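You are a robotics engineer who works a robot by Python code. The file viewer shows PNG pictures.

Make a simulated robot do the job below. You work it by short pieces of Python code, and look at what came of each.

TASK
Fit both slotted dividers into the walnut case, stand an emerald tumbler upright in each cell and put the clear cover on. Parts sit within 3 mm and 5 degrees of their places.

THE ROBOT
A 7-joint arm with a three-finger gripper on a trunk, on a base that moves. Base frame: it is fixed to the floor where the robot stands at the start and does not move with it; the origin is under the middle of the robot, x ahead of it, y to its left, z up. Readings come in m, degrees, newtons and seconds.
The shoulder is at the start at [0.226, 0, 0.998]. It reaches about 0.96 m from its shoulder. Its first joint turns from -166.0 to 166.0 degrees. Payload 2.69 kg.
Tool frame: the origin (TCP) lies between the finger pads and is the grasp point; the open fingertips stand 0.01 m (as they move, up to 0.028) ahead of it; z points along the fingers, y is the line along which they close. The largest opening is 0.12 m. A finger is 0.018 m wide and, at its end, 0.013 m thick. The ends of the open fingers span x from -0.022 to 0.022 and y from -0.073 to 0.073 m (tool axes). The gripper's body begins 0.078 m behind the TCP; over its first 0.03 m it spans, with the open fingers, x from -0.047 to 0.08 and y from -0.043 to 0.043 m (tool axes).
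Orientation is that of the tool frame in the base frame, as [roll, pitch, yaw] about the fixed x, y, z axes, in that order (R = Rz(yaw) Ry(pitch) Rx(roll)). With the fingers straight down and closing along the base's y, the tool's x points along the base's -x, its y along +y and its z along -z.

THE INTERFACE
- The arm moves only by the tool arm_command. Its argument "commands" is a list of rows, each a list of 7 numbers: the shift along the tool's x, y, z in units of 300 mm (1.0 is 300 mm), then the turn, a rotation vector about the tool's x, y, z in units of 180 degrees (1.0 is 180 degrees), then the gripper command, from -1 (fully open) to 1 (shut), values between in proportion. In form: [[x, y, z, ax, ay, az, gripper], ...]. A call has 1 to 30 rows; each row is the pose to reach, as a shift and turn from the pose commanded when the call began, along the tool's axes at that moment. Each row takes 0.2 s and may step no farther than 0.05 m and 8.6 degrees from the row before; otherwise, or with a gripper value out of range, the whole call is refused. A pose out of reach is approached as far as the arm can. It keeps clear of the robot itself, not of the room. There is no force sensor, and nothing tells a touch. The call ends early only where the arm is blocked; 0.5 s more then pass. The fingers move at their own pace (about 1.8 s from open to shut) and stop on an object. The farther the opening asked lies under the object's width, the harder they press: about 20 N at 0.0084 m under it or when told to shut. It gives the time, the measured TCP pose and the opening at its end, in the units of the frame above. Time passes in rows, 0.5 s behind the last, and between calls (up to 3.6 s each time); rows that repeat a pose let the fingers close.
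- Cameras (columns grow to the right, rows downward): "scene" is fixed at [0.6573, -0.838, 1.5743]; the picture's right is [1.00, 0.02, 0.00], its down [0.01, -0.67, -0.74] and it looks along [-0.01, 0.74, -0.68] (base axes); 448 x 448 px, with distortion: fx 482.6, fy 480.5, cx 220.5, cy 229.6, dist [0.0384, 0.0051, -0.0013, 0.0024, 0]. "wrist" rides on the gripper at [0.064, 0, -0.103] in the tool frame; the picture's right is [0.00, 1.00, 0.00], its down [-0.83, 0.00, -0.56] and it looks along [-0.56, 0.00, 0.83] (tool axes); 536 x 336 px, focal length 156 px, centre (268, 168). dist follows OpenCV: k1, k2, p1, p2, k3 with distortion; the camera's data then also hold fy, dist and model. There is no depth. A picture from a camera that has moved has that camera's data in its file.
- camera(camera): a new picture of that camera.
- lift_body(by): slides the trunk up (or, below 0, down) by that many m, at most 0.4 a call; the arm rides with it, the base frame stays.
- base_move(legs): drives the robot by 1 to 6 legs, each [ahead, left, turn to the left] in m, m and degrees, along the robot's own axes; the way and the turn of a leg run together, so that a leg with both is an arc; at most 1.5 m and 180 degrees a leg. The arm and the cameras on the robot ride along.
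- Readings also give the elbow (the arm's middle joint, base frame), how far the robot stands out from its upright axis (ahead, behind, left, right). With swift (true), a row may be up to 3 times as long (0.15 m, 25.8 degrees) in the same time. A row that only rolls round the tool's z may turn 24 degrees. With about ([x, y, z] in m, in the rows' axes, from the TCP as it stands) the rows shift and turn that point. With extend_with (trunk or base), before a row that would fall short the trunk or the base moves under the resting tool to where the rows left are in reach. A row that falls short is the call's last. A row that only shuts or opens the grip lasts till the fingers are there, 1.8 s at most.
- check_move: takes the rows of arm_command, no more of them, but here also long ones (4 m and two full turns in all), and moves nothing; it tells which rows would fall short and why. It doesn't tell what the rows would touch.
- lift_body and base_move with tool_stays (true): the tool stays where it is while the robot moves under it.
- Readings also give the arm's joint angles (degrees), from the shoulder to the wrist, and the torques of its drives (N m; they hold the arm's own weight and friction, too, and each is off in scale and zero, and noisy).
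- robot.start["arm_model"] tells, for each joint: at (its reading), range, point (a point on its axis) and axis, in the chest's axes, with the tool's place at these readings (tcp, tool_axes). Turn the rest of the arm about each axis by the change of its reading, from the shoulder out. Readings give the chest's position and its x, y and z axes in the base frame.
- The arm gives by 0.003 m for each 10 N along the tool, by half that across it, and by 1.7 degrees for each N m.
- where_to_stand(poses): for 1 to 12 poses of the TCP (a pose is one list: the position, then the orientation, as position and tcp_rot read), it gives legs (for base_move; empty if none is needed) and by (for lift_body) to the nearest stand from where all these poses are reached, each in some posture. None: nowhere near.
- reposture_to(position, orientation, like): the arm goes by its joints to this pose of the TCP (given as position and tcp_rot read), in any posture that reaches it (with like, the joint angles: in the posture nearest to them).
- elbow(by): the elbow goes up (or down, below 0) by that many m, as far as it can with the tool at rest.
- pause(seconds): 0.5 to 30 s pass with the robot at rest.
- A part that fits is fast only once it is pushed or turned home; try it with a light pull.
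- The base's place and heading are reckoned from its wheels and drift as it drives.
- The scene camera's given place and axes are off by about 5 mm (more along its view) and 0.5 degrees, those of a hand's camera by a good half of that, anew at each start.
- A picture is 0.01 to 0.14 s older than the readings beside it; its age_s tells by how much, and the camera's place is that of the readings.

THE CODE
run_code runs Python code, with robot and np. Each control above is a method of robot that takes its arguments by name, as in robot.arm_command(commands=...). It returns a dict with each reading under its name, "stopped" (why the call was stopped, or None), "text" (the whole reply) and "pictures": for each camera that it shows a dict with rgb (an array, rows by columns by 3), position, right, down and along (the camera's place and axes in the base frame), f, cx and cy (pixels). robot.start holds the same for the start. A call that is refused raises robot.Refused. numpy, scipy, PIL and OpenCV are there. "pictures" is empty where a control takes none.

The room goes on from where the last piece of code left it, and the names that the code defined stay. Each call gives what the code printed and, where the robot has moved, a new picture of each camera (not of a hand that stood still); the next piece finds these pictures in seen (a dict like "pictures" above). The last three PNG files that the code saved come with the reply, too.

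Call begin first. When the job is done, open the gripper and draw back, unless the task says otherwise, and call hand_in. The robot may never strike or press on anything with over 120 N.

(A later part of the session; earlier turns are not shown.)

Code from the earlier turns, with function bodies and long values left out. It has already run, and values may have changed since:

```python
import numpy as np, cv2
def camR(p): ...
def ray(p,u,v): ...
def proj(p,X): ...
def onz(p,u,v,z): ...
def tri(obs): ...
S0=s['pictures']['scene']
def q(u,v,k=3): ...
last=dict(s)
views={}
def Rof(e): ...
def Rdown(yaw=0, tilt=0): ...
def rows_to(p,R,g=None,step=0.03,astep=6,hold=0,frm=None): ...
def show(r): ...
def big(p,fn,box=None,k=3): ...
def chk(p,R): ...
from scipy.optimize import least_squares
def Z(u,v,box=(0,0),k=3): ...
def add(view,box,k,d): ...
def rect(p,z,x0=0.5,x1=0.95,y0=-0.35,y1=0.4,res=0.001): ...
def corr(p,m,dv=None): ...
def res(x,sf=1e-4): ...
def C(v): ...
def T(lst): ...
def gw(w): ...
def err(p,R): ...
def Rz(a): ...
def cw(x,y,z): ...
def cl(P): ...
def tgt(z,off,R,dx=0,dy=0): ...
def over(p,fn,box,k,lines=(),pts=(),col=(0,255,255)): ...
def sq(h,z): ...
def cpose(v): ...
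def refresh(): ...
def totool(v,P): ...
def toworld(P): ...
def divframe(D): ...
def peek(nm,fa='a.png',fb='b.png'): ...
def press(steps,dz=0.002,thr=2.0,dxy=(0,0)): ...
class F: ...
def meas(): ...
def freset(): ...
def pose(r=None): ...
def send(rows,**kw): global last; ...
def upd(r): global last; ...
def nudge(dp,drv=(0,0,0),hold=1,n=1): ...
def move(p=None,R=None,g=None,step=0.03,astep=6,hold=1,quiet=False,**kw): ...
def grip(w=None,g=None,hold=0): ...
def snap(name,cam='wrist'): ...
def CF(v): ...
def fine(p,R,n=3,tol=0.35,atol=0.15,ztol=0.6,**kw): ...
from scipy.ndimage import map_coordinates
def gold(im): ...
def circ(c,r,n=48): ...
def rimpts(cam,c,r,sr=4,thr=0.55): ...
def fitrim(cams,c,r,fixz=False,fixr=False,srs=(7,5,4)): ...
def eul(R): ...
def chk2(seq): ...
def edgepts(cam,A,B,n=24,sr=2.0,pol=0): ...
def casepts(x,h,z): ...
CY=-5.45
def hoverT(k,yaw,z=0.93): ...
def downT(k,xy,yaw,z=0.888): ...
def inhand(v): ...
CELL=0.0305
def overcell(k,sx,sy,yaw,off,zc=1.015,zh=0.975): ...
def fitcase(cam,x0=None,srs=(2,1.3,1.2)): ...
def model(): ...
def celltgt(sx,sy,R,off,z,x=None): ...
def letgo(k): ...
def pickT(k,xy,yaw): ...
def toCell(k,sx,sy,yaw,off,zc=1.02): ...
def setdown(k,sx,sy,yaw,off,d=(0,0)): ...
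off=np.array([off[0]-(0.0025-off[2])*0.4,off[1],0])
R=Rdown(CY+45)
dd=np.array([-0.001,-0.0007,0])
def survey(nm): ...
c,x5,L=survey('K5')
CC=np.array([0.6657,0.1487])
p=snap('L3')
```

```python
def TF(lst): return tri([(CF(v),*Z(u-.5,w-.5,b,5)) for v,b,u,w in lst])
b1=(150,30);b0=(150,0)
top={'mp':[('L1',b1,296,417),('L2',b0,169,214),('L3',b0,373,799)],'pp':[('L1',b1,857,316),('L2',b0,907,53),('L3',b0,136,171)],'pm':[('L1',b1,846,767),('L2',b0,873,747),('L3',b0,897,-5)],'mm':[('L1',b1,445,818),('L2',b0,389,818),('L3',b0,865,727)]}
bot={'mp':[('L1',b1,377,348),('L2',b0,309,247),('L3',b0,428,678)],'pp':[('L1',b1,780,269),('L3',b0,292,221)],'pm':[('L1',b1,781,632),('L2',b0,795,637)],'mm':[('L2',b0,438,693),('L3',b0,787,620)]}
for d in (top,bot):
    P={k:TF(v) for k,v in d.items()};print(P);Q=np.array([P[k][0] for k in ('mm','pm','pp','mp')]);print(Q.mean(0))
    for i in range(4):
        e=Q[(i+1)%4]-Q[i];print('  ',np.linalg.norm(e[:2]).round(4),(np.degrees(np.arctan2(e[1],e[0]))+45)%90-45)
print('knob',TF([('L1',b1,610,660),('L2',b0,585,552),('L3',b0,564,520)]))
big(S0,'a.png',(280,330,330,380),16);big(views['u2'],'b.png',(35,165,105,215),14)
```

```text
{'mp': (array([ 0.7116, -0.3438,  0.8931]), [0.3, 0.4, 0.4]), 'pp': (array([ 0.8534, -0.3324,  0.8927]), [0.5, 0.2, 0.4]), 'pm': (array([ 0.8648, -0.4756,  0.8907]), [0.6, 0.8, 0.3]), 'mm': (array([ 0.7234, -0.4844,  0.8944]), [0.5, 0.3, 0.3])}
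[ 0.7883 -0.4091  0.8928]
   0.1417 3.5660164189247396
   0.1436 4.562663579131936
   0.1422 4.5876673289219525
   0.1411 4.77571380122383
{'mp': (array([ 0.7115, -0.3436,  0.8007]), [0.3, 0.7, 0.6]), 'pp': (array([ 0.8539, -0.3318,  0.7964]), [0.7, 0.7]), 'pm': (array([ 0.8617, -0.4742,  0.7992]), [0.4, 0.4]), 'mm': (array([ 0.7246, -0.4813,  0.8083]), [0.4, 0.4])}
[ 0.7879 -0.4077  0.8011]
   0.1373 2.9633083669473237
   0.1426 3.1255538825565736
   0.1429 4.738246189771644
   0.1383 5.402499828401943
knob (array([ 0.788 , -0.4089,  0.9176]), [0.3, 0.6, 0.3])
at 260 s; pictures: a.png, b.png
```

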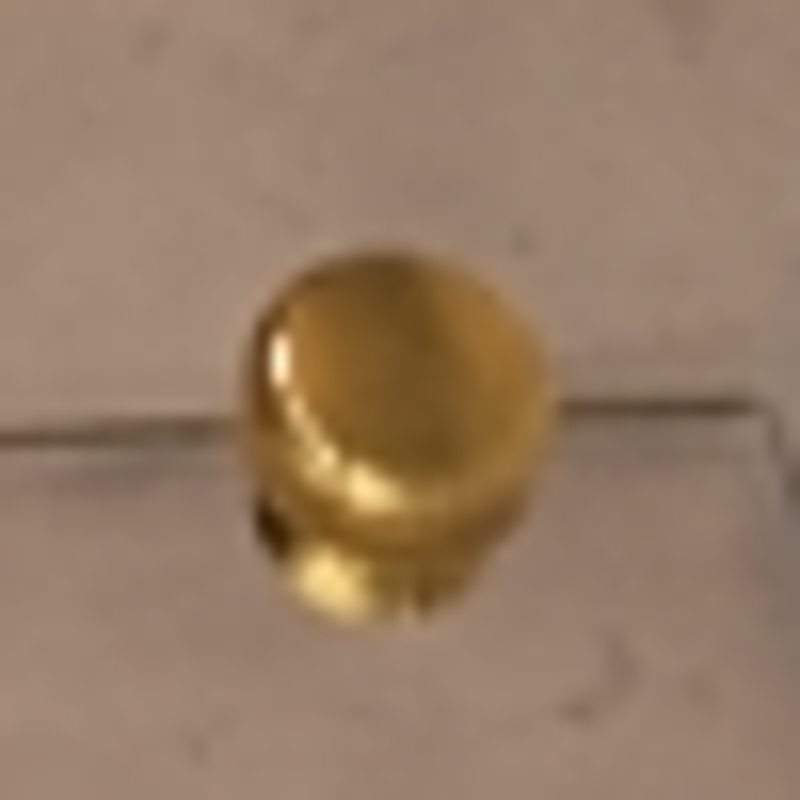

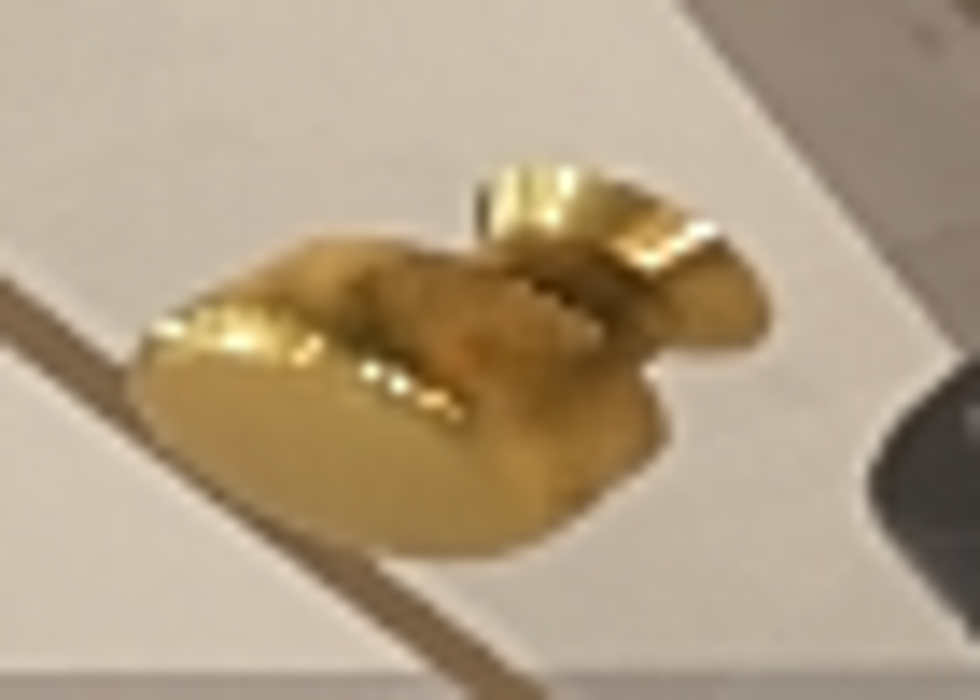

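```python
RL=Rdown(4.6-90)
move([0.788,-0.409,0.99],RL,g=gw(0.06),quiet=True)
fine([0.788,-0.409,0.96],RL,step=0.012);p=snap('L4')
fine([0.788,-0.409,0.9265],RL,step=0.008);p=snap('L5')
def sqw(c,yaw,h,z): return [np.array([*(np.array(c[:2])+Rz(yaw)[:2,:2]@[a*h,b*h]),z]) for a,b in ((1,1),(1,-1),(-1,-1),(-1,1),(1,1))]
LM=[sqw([0.7882,-0.409],4.6,0.071,0.8932),sqw([0.7882,-0.409],4.6,0.071,0.80),circ([0.788,-0.409,0.923],0.0145)]
over(CF('L4'),'a.png',(140,20,400,240),5,LM);over(CF('L5'),'b.png',(130,20,410,250),5,LM);show(last)
```

```text
at [ 0.7881 -0.409   0.9597] err [-0.1  0.   0.3] [ 0.01 -0.    0.07] it 2 w 0.0596 None
at [ 0.7879 -0.4089  0.9264] err [ 0.1 -0.1  0.1] [-0.   -0.01 -0.11] it 0 w 0.0596 None
t 267.0 pos [0.7875, -0.4088, 0.9258] rot [-179.9, 0.0, 94.9] w 0.0596 stop None 
   q [72.3, 102.0, -81.3, 62.3, -83.2, 103.1, -103.2] tq [-0.54, 22.26, 9.13, -0.19, -0.01, -0.12, -0.16] elb [0.4498, -0.3261, 1.0756]
at 267 s; pictures: scene, wrist, a.png, b.png
```

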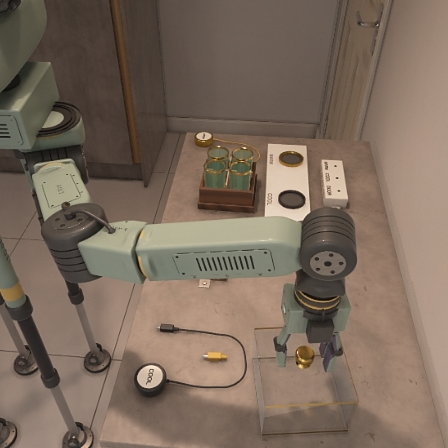

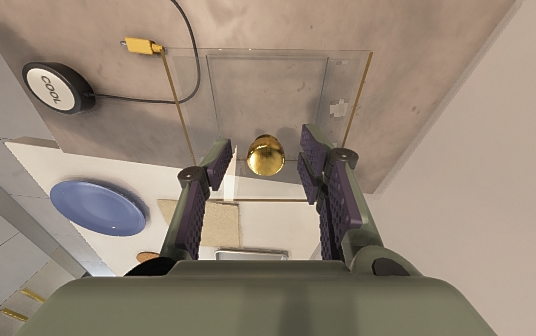

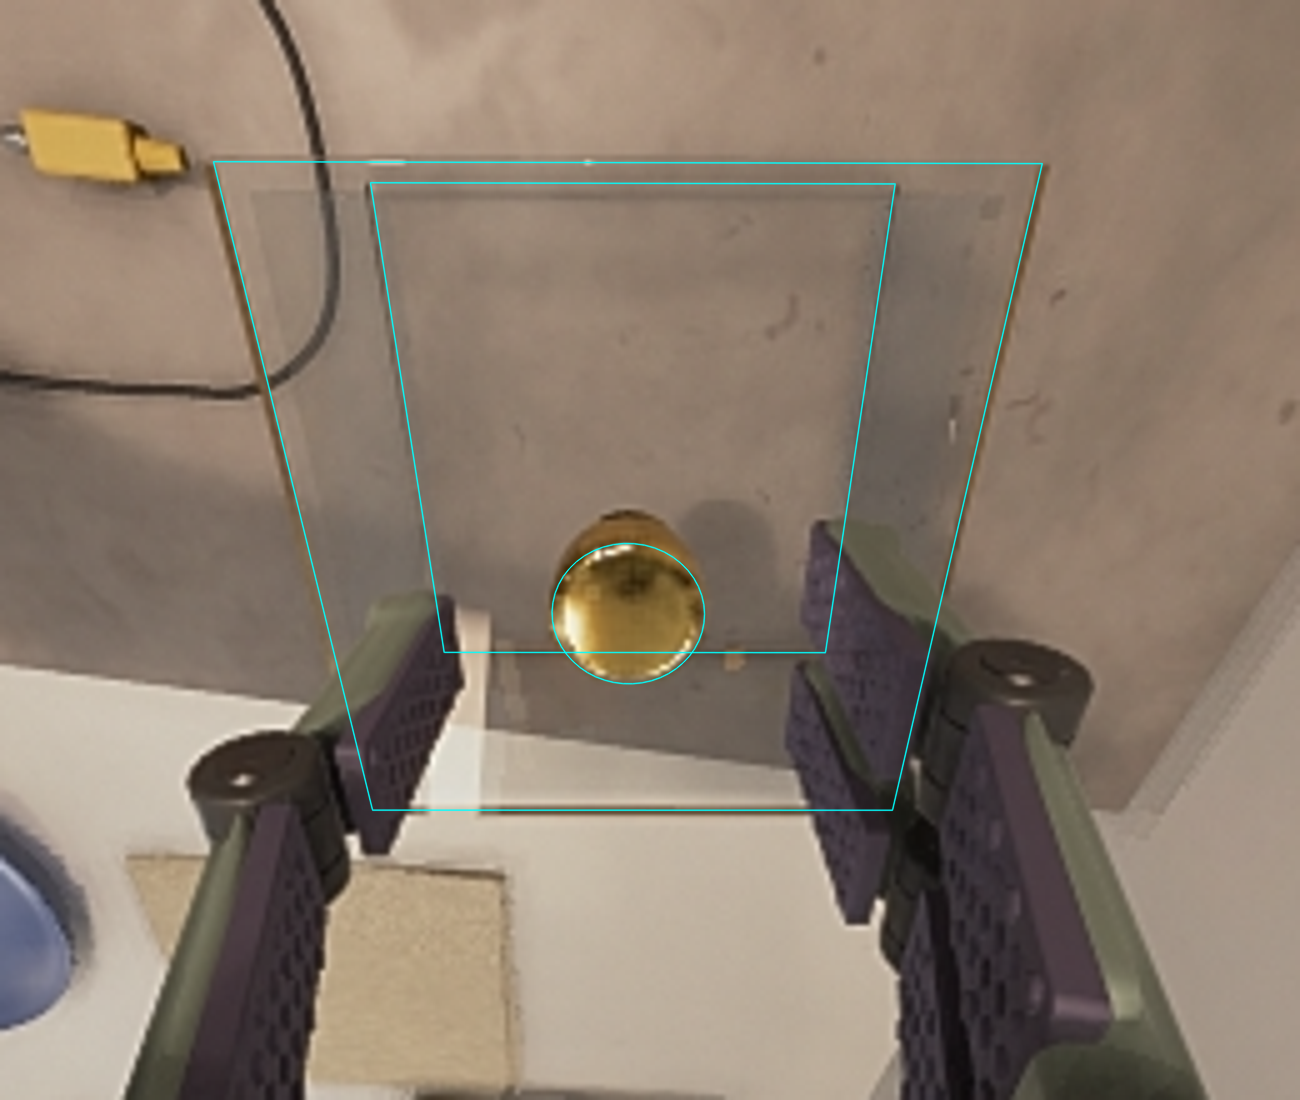

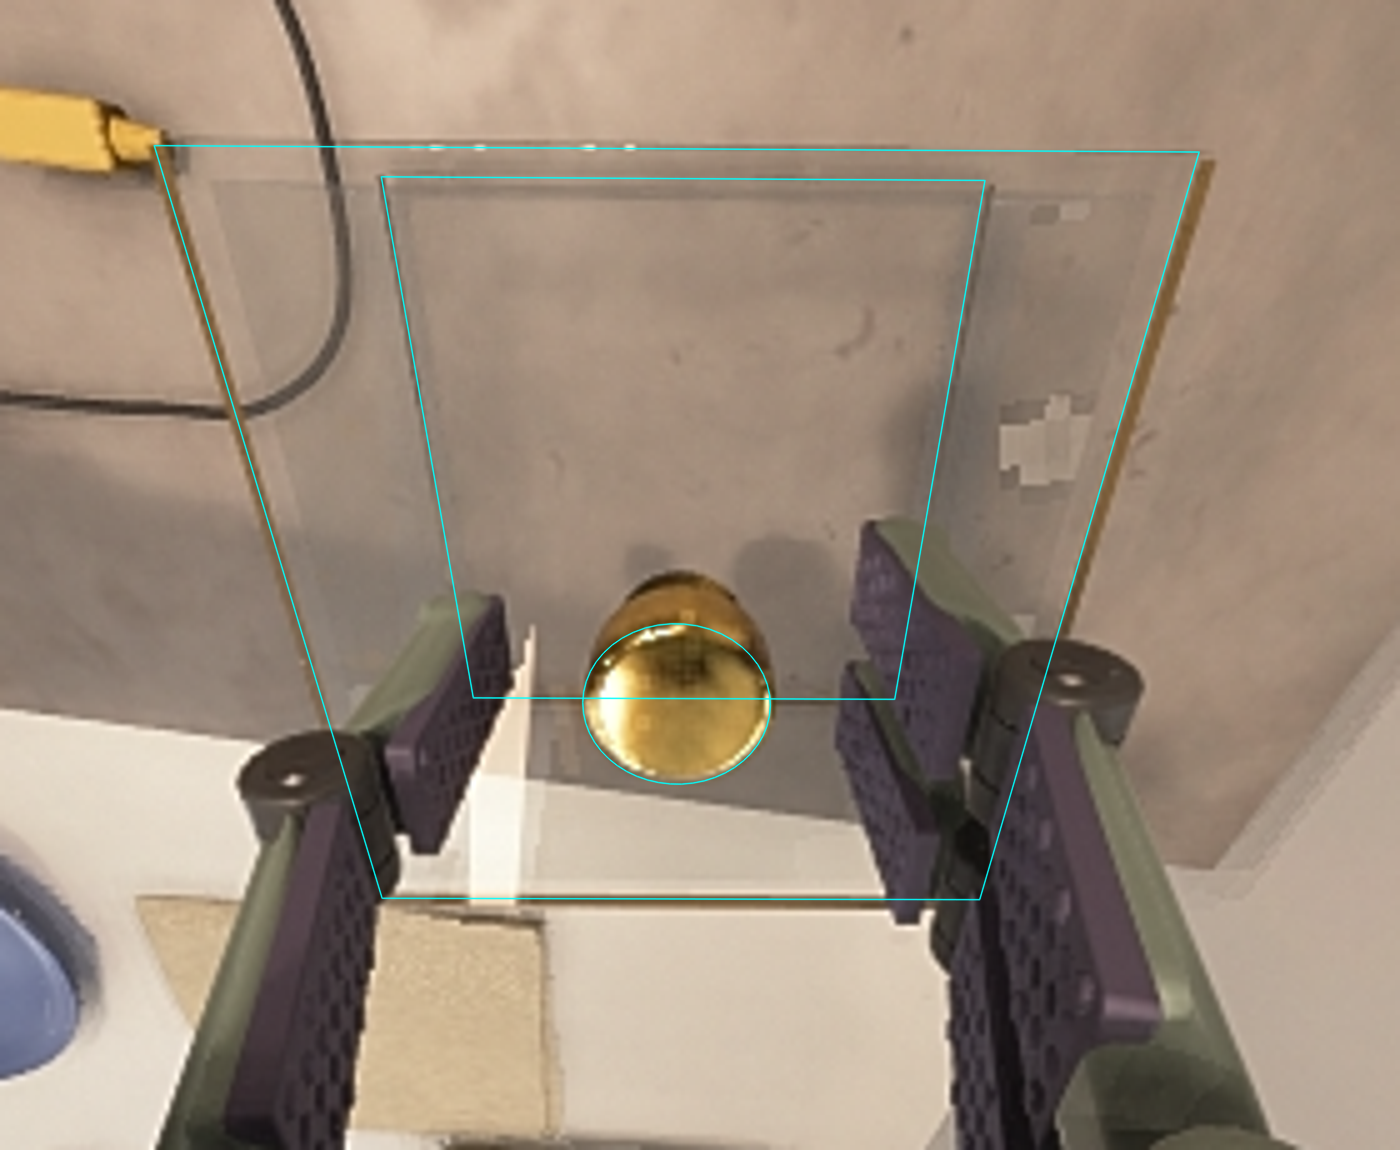

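```python
nudge([0.0003,0,0]);grip(0.036);grip(g=1,hold=3);snap('L6');pgL,RgL=pose();show(last)
nudge([0,0,0.02],n=5);snap('L7');show(last)
def covermodel(v,x=(0,0,0,0.0322),h=0.071):
    p0,R0=views[v]['tcp'];out=[]
    for z in (x[3],x[3]+0.094):
        out.append([p0+R0@np.array([*(np.array(x[:2])+Rz(x[2])[:2,:2]@[a*h,b*h]),z]) for a,b in ((1,1),(1,-1),(-1,-1),(-1,1),(1,1))])
    return out
over(CF('L6'),'a.png',(130,20,410,250),5,covermodel('L6'));over(CF('L7'),'b.png',(130,20,410,250),5,covermodel('L7'))
```

```text
grip 0.0356 [0.7877, -0.4087, 0.9261] None
grip 0.0288 [0.7877, -0.4087, 0.9261] None
t 269.6 pos [0.7877, -0.4087, 0.9261] rot [-179.9, 0.0, 94.9] w 0.0288 stop None 
   q [72.3, 102.0, -81.3, 62.2, -83.2, 103.1, -103.2] tq [0.81, 22.07, 9.05, 0.77, 0.06, -0.07, -0.04] elb [0.4498, -0.3261, 1.0756]
t 271.2 pos [0.7872, -0.41, 0.9462] rot [-179.9, 0.0, 94.9] w 0.0288 stop None 
   q [71.5, 103.6, -80.7, 60.2, -82.6, 104.7, -104.1] tq [0.8, 24.11, 9.89, -0.29, 0.08, -0.11, -0.1] elb [0.4512, -0.3177, 1.0881]
at 271 s; pictures: scene, wrist, a.png, b.png
```

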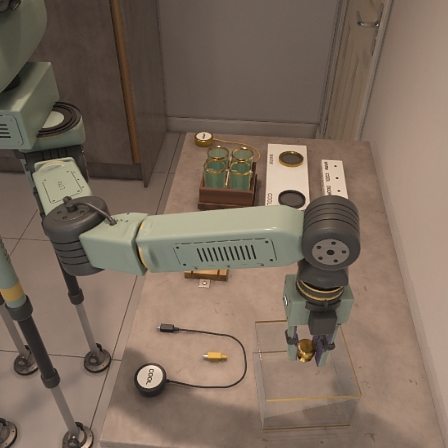

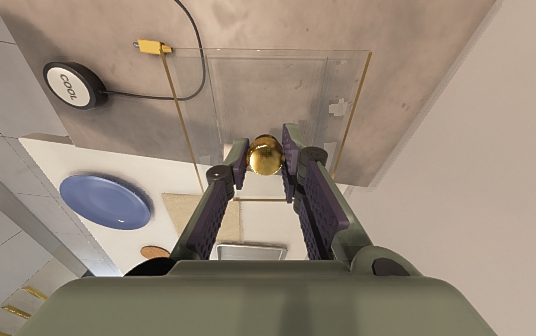

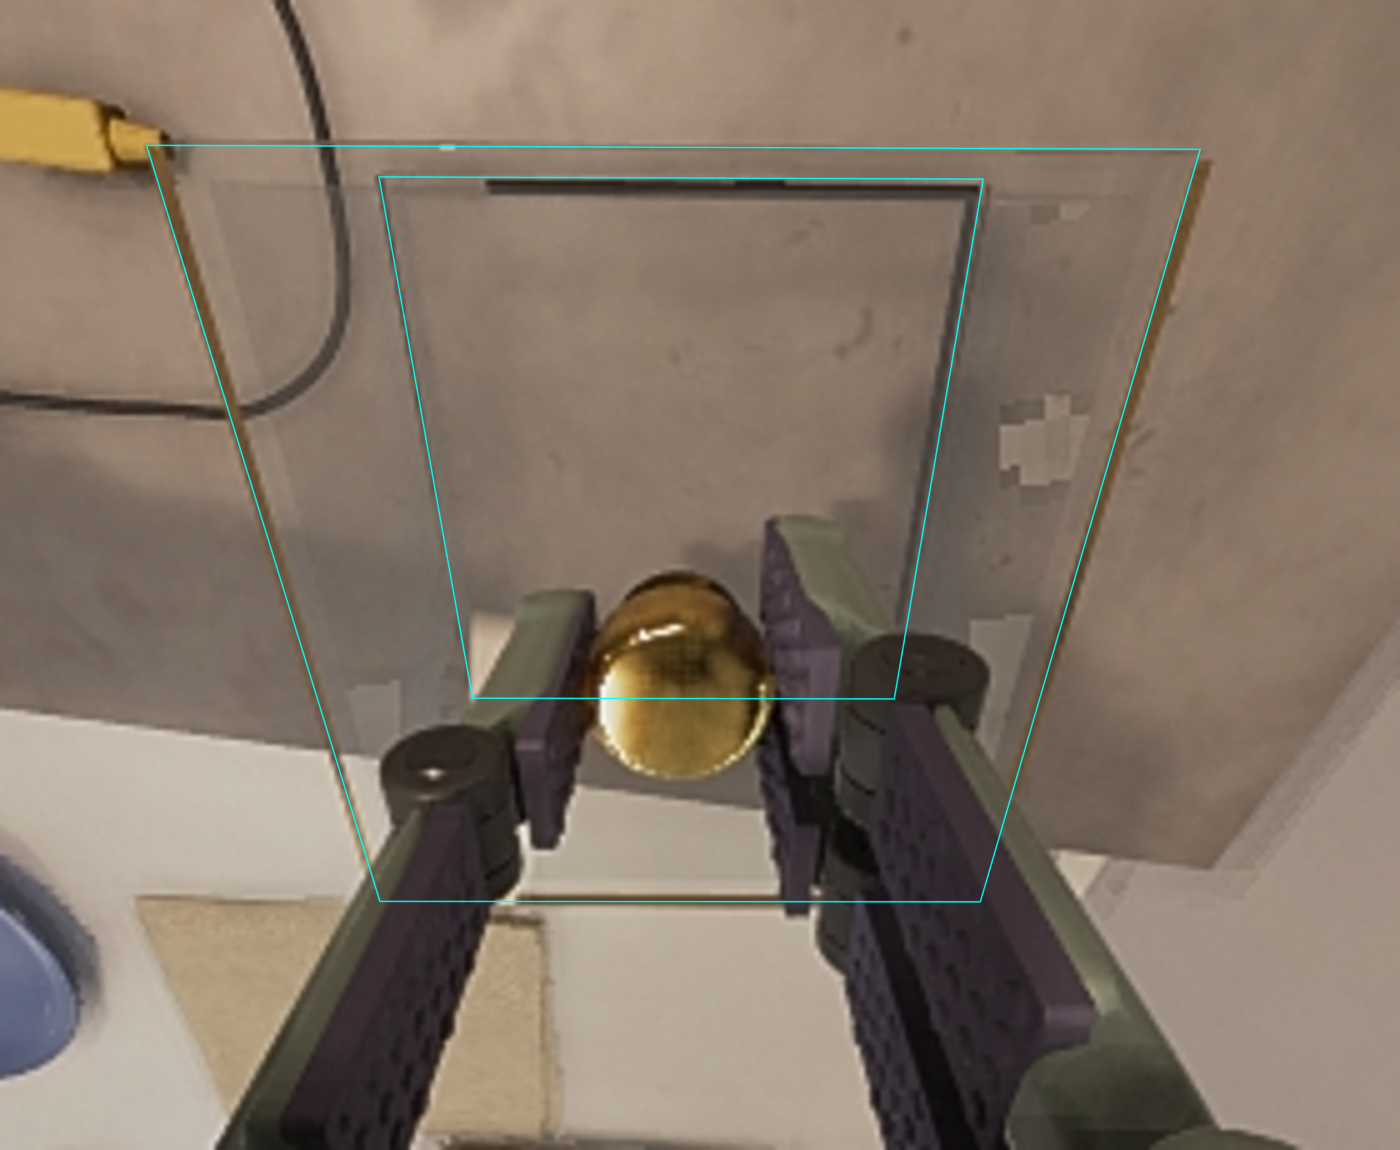

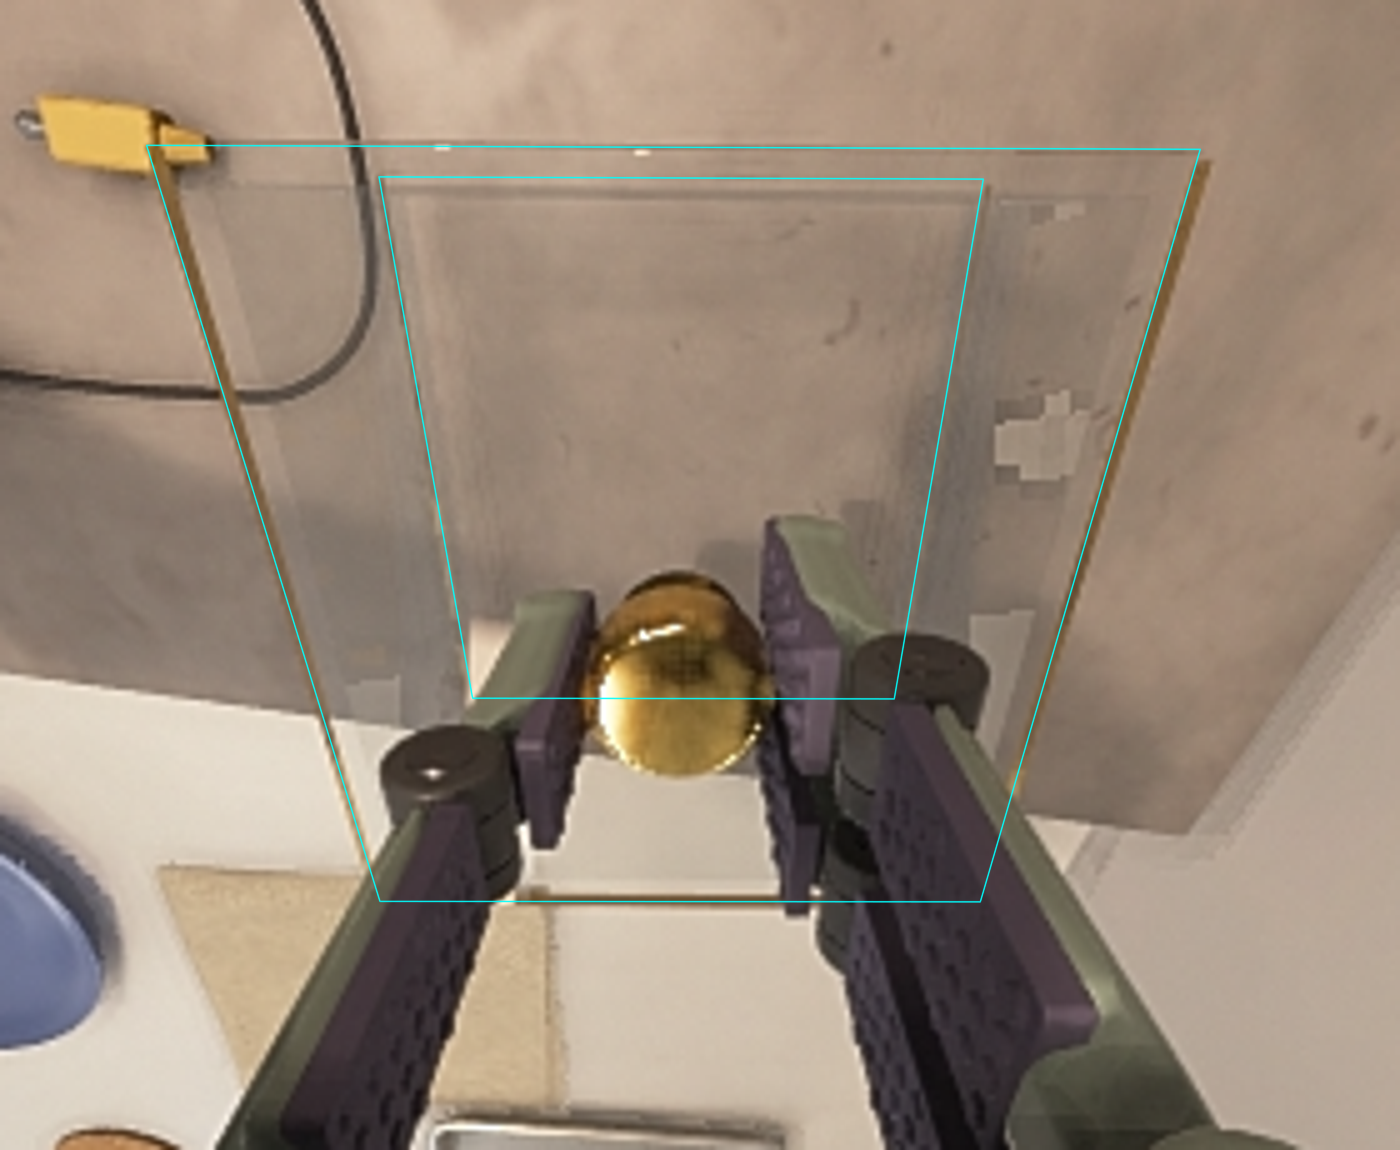

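```python
def ridge(cam,A,B,n=24,sr=4,t0=0.05,t1=0.95):
    g=gold(cam['rgb']);t=np.linspace(t0,t1,n);uv=proj(cam,A[None]+t[:,None]*(B-A)[None]);d=uv[-1]-uv[0];d/=np.linalg.norm(d);nr=np.array([d[1],-d[0]])
    s_=np.arange(-sr,sr+.01,.25);out=[]
    for u in uv:
        Q=u+s_[:,None]*nr;v=np.mean([map_coordinates(g,[Q[:,1]+k*d[1],Q[:,0]+k*d[0]],order=1) for k in(-1,0,1)],0);b=max(v[0],v[-1])
        if v.max()-b<0.12:continue
        w=np.clip(v-(b+v.max())/2,0,None);out.append((w[:,None]*Q).sum(0)/w.sum())
    return out
def fitcover(v,x0=(0.0,0.0005,0.4,0.0325)):
    cam=CF(v);x=np.array(x0,float)
    for it in range(2):
        P=covermodel(v,x)[0];E=[]
        for i in range(4):E+=[(i,u) for u in ridge(cam,P[i],P[i+1])]
        def f(y):
            Pn=proj(cam,covermodel(v,y)[0]);r=[]
            for i,u in E:
                a,b=Pn[i],Pn[i+1];d=(b-a)/np.linalg.norm(b-a);r.append(d[0]*(u[1]-a[1])-d[1]*(u[0]-a[0]))
            return np.array(r+list((y-x0)*[50,50,0.05,100]))
        so=least_squares(f,x,loss='soft_l1',f_scale=0.2,x_scale=[.001,.001,.5,.001]);x=so.x
    print('cover',x*[1000,1000,1,1000],np.bincount([e[0] for e in E],minlength=4),np.median(np.abs(so.fun)).round(2));return x
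for v in('L5','L6','L7'):xl=fitcover(v)
p0,R0=pose()
move([p0[0],p0[1],0.99],RL,step=0.012)
move([0.72,-0.14,1.06],Rdown(CY-90),step=0.015)
snap('L8');xl=fitcover('L8')
```

```text
cover [ 0.463   0.6706  0.6191 31.8239] [ 0 16 18 12] 0.03
cover [ 0.4392  0.3273  0.5362 32.1109] [ 0 23 11 19] 0.03
cover [ 0.2786  0.3418  0.5347 32.1606] [ 1 23 13 19] 0.03
t 272.4 pos [0.7874, -0.4076, 0.9898] rot [-180.0, 0.2, 94.6] w 0.0288 stop None 
   q [69.3, 107.2, -79.6, 55.1, -81.4, 108.0, -105.8] tq [0.8, 24.67, 9.24, 0.13, 0.13, -0.11, -0.11] elb [0.4606, -0.3094, 1.1054]
t 276.9 pos [0.7202, -0.1402, 1.0594] rot [-179.8, 0.2, 84.6] w 0.0288 stop None 
   q [74.6, 116.0, -66.0, 97.0, -59.9, 108.4, -51.7] tq [-0.11, 15.73, 9.75, -3.47, 0.16, 0.05, -0.13] elb [0.4222, -0.2977, 1.1672]
cover [ 0.3038  0.3221  0.5954 32.1271] [ 0 23 11 19] 0.03
at 277 s; pictures: scene, wrist
```

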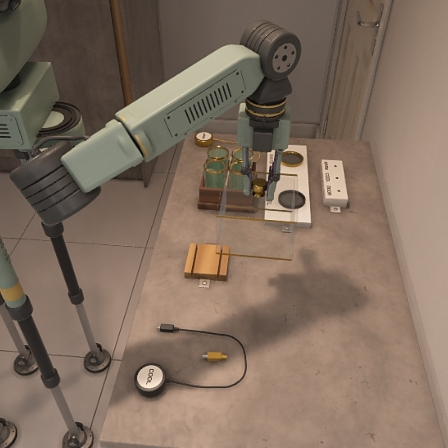

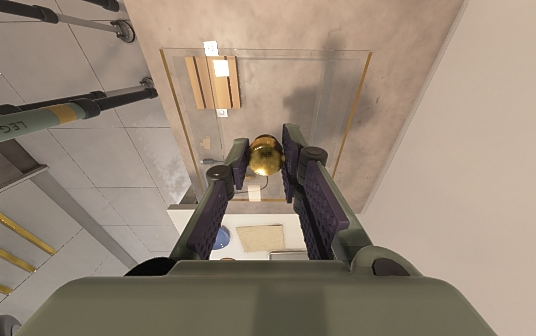

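```python
RC=Rdown(CY-90+0.57);offL=np.array([0.0002,0.0005,0])
def covt(z,d=(0,0)): return np.array([*(CC+np.array(d)-(RC@offL)[:2]),z])
fine(covt(1.06),RC,step=0.015)
fine(covt(1.043),RC,step=0.008)
def cpeek(nm,box=(150,20,380,220),k=6):
    snap(nm);c=CF(nm);x=fitcase(c);xl=fitcover(nm)
    over(c,'a.png',box,k,[sq(0.0652,0.862),covermodel(nm,xl)[1]])
    sc=snap('sA','scene');big(sc,'c.png',(180,100,290,220),9);print(last['position'],last['joint torques']);return x,xl
x,xl=cpeek('L9')
```

```text
at [0.6652 0.1485 1.0601] err [-0.1  0.  -0.1] [-0.03  0.12 -0.  ] it 1 w 0.0288 None
at [0.6653 0.1486 1.0436] err [-0.1 -0.1 -0.6] [-0.03 -0.1  -0.02] it 0 w 0.0288 None
case [ 0.6663  0.1497 -5.5768 -0.0007] n [16  9 21 24] med 0.19
cover [ 0.2307  0.3379  0.5449 32.1747] [ 0 23 13 19] 0.02
[0.6651, 0.1483, 1.0448] [0.28, 14.37, 9.83, -4.25, -0.04, 0.04, -0.15]
at 283 s; pictures: scene, wrist, a.png, c.png
```

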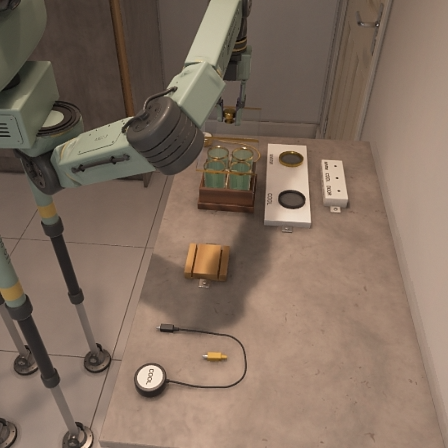

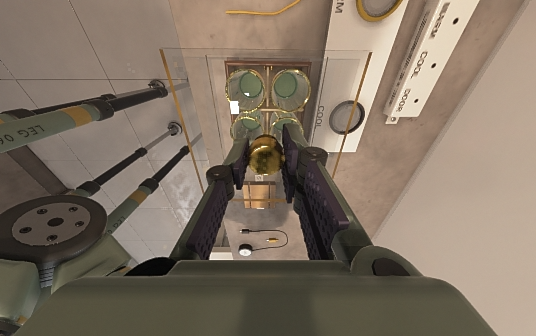

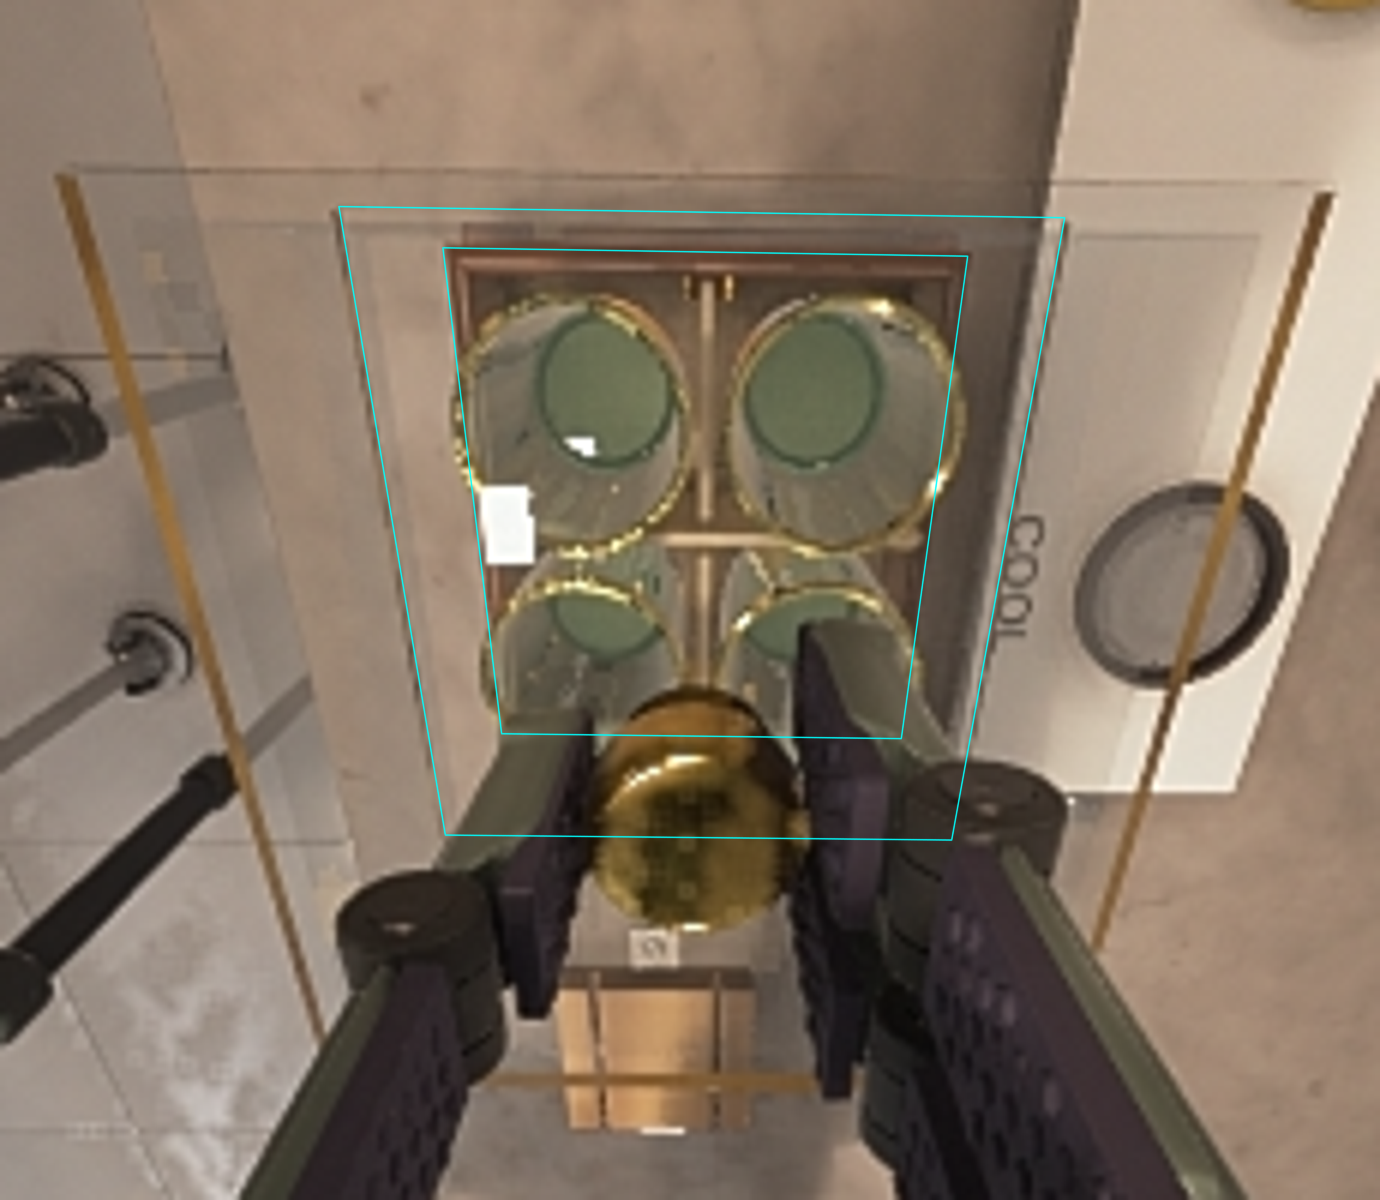

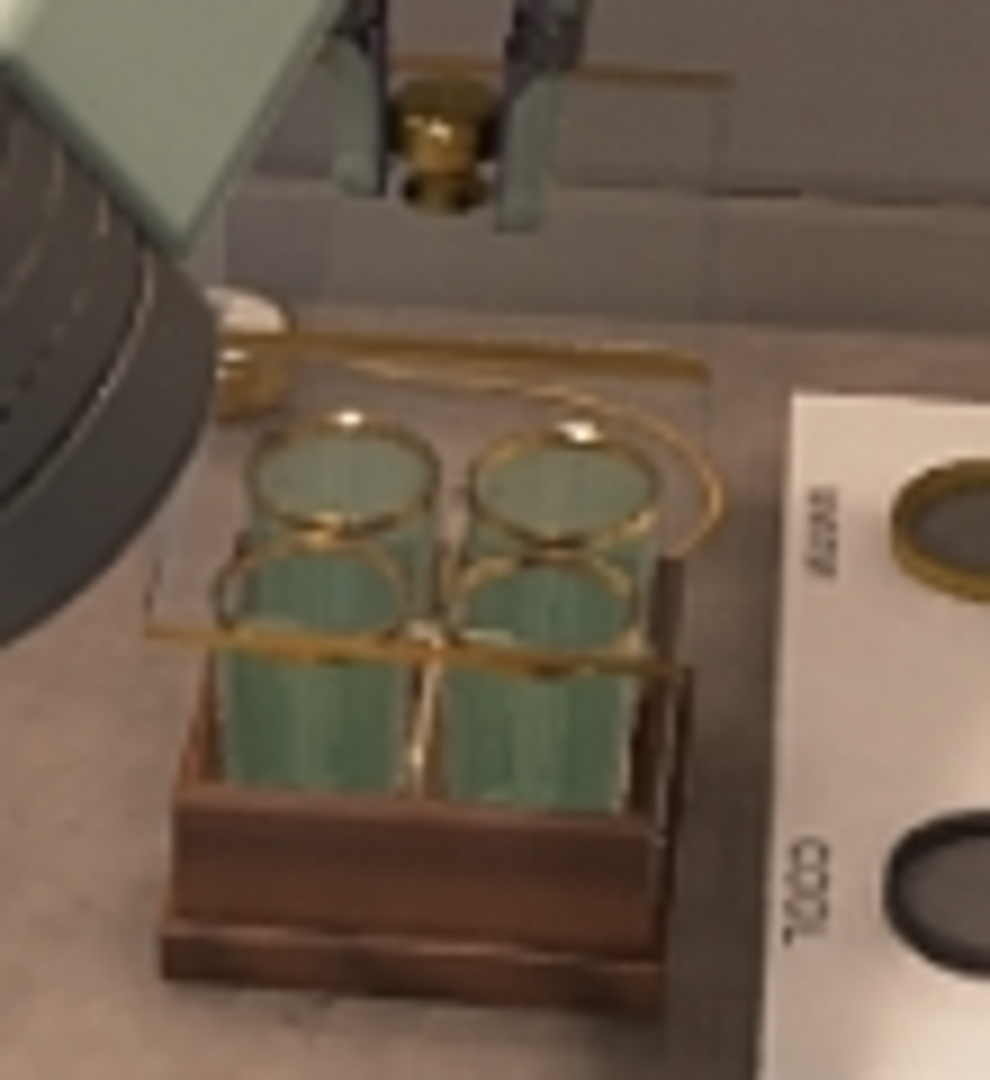

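```python
move(covt(0.998,(0.0004,0.0004)),RC,step=0.006)
x,xl=cpeek('L10',(190,40,346,180),9);print(pose()[0])
```

```text
t 285.1 pos [0.6653, 0.1492, 0.9979] rot [-179.8, 0.0, 85.2] w 0.0288 stop None 
   q [41.7, 113.7, -67.1, 113.0, -58.6, 99.9, -6.1] tq [-0.41, 13.7, 9.97, -4.5, 0.1, 0.0, -0.11] elb [0.5683, -0.1926, 1.1536]
case [ 0.6661  0.1497 -5.637   0.0001] n [13  7 19 24] med 0.24
cover [ 0.2843  0.3236  0.5403 32.2031] [ 0 23 14 19] 0.03
[0.6653, 0.1492, 0.9979] [-0.41, 13.7, 9.97, -4.5, 0.1, 0.0, -0.11]
[0.6657 0.1489 0.998 ]
at 285 s; pictures: scene, wrist, a.png, c.png
```

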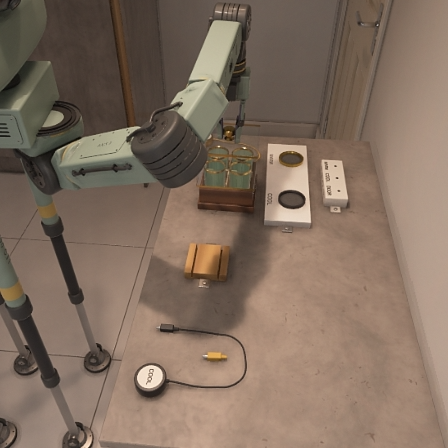

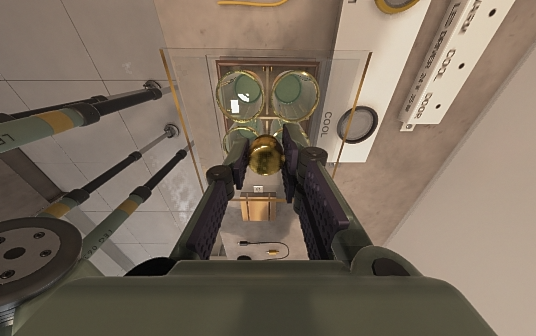

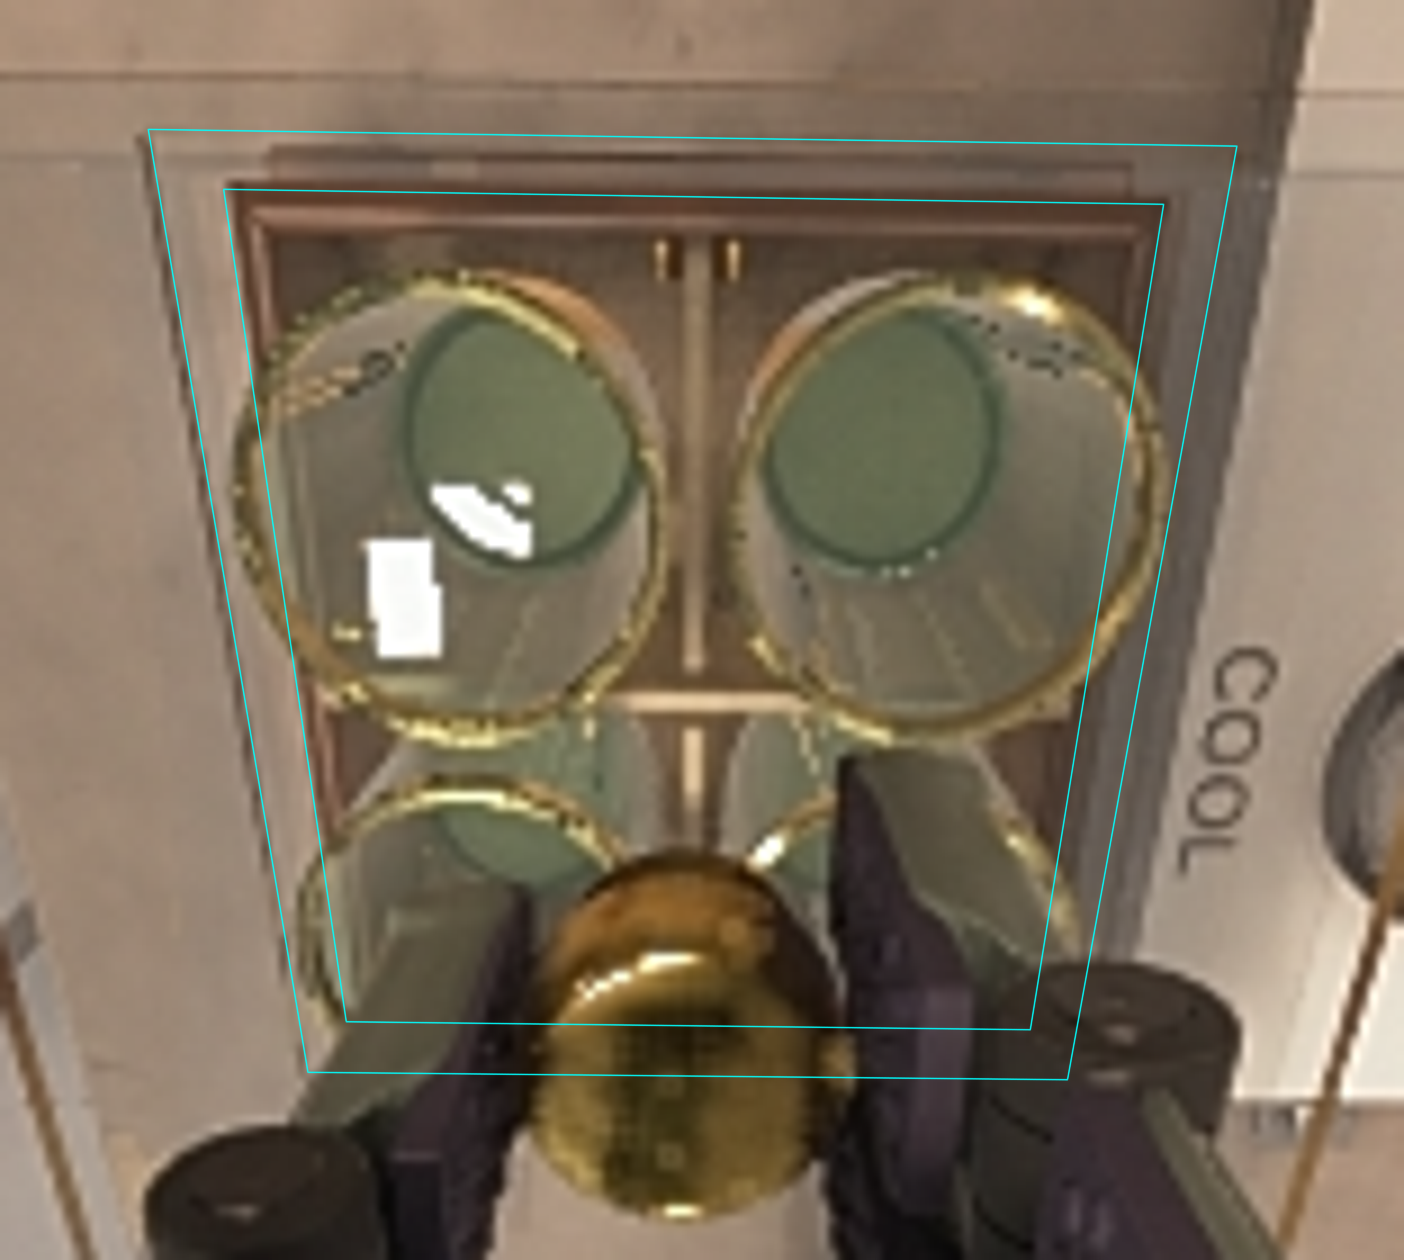

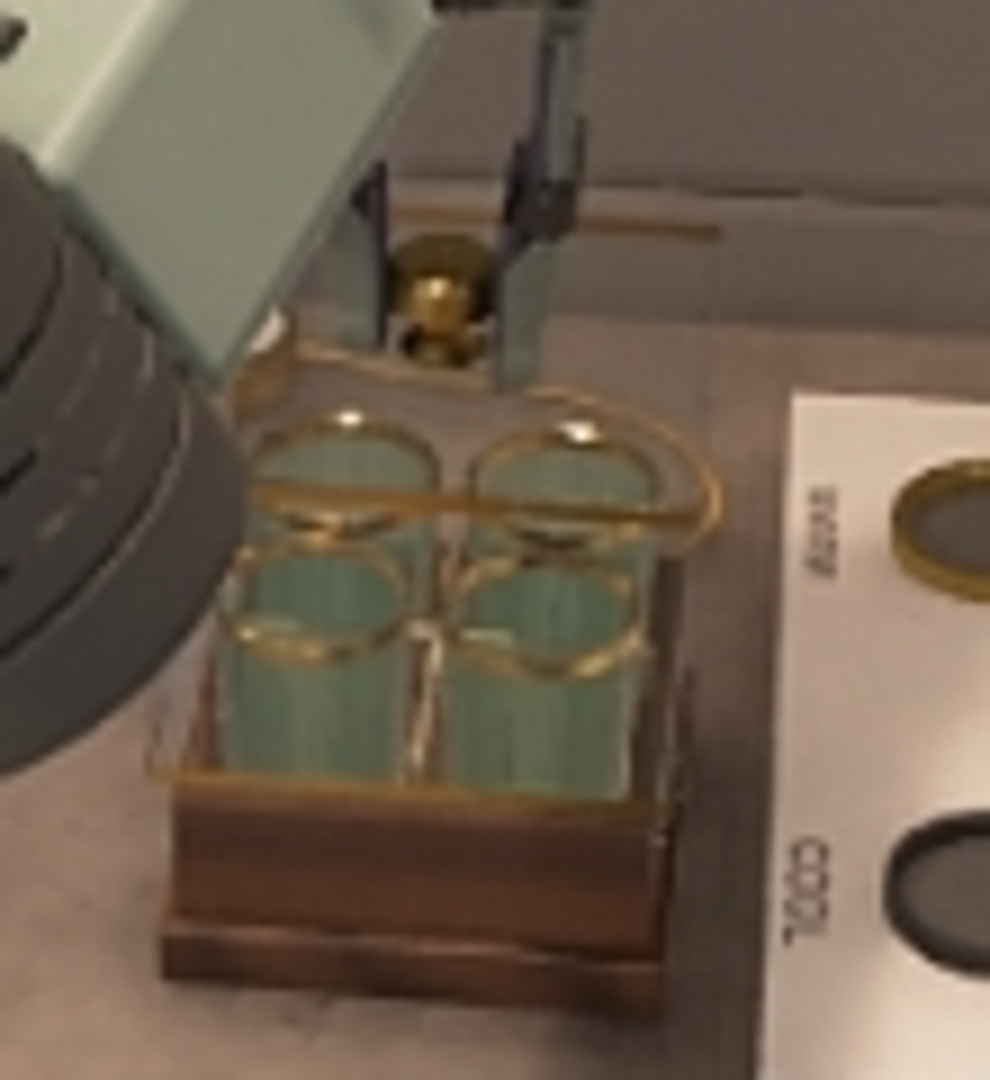

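```python
nudge([0,0.0005,-0.002])
press(14,0.003,thr=1.6)
print(pose()[0])
x,xl=cpeek('L11',(190,40,346,180),9)
```

```text
start [ 0.48 13.87 10.19 -3.94  0.02  0.   -0.12] 0.9975
0 z 0.9939 0.9935 dtq [-0.3  -0.36  0.04 -0.62  0.04  0.08 -0.08] None
1 z 0.9904 0.9903 dtq [-0.23 -0.69 -0.41  0.16  0.   -0.09  0.02] None
2 z 0.9876 0.9872 dtq [-0.09  0.01 -0.29  1.32  0.55  0.03 -0.02] None
3 z 0.9853 0.9843 dtq [-0.6  -0.4  -0.22  0.16  0.42 -0.03  0.04] None
4 z 0.9822 0.9815 dtq [-0.73  0.53 -0.68  0.41  0.38  0.12 -0.06] None
5 z 0.9785 0.9786 dtq [ 0.1  -0.09 -0.22  0.33  0.15 -0.04  0.01] None
6 z 0.9757 0.9755 dtq [-0.37  0.43  0.1   0.39 -0.01 -0.09  0.08] None
7 z 0.9729 0.9726 dtq [-0.77 -0.24  0.03 -0.06  0.38  0.06 -0.09] None
8 z 0.9705 0.9697 dtq [-0.63 -0.38 -0.38  0.05  0.52  0.1  -0.07] None
9 z 0.9675 0.9667 dtq [-0.14  0.53 -0.11  0.98  0.36 -0.07  0.01] None
10 z 0.9642 0.9639 dtq [-0.35 -0.74 -0.81  1.03  0.64  0.   -0.09] None
11 z 0.9601 0.9607 dtq [-0.3   0.43  0.02  0.59  0.56  0.06 -0.01] None
12 z 0.9582 0.9578 dtq [-0.37 -0.3   0.16  0.03  0.31 -0.08 -0.05] None
13 z 0.9554 0.9549 dtq [-1.18 -0.44 -0.13  0.48  0.37  0.03 -0.02] None
[0.665  0.149  0.9549]
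case [ 0.6659  0.1499 -5.389  -0.0012] n [10 13 12 24] med 0.22
cover [ 0.6919  0.6577  0.6193 32.1464] [ 0 24 14 19] 0.07
[0.6654, 0.1489, 0.9554] [-0.7, 13.43, 10.06, -3.46, 0.39, 0.03, -0.14]
at 294 s; pictures: scene, wrist, a.png, c.png
```

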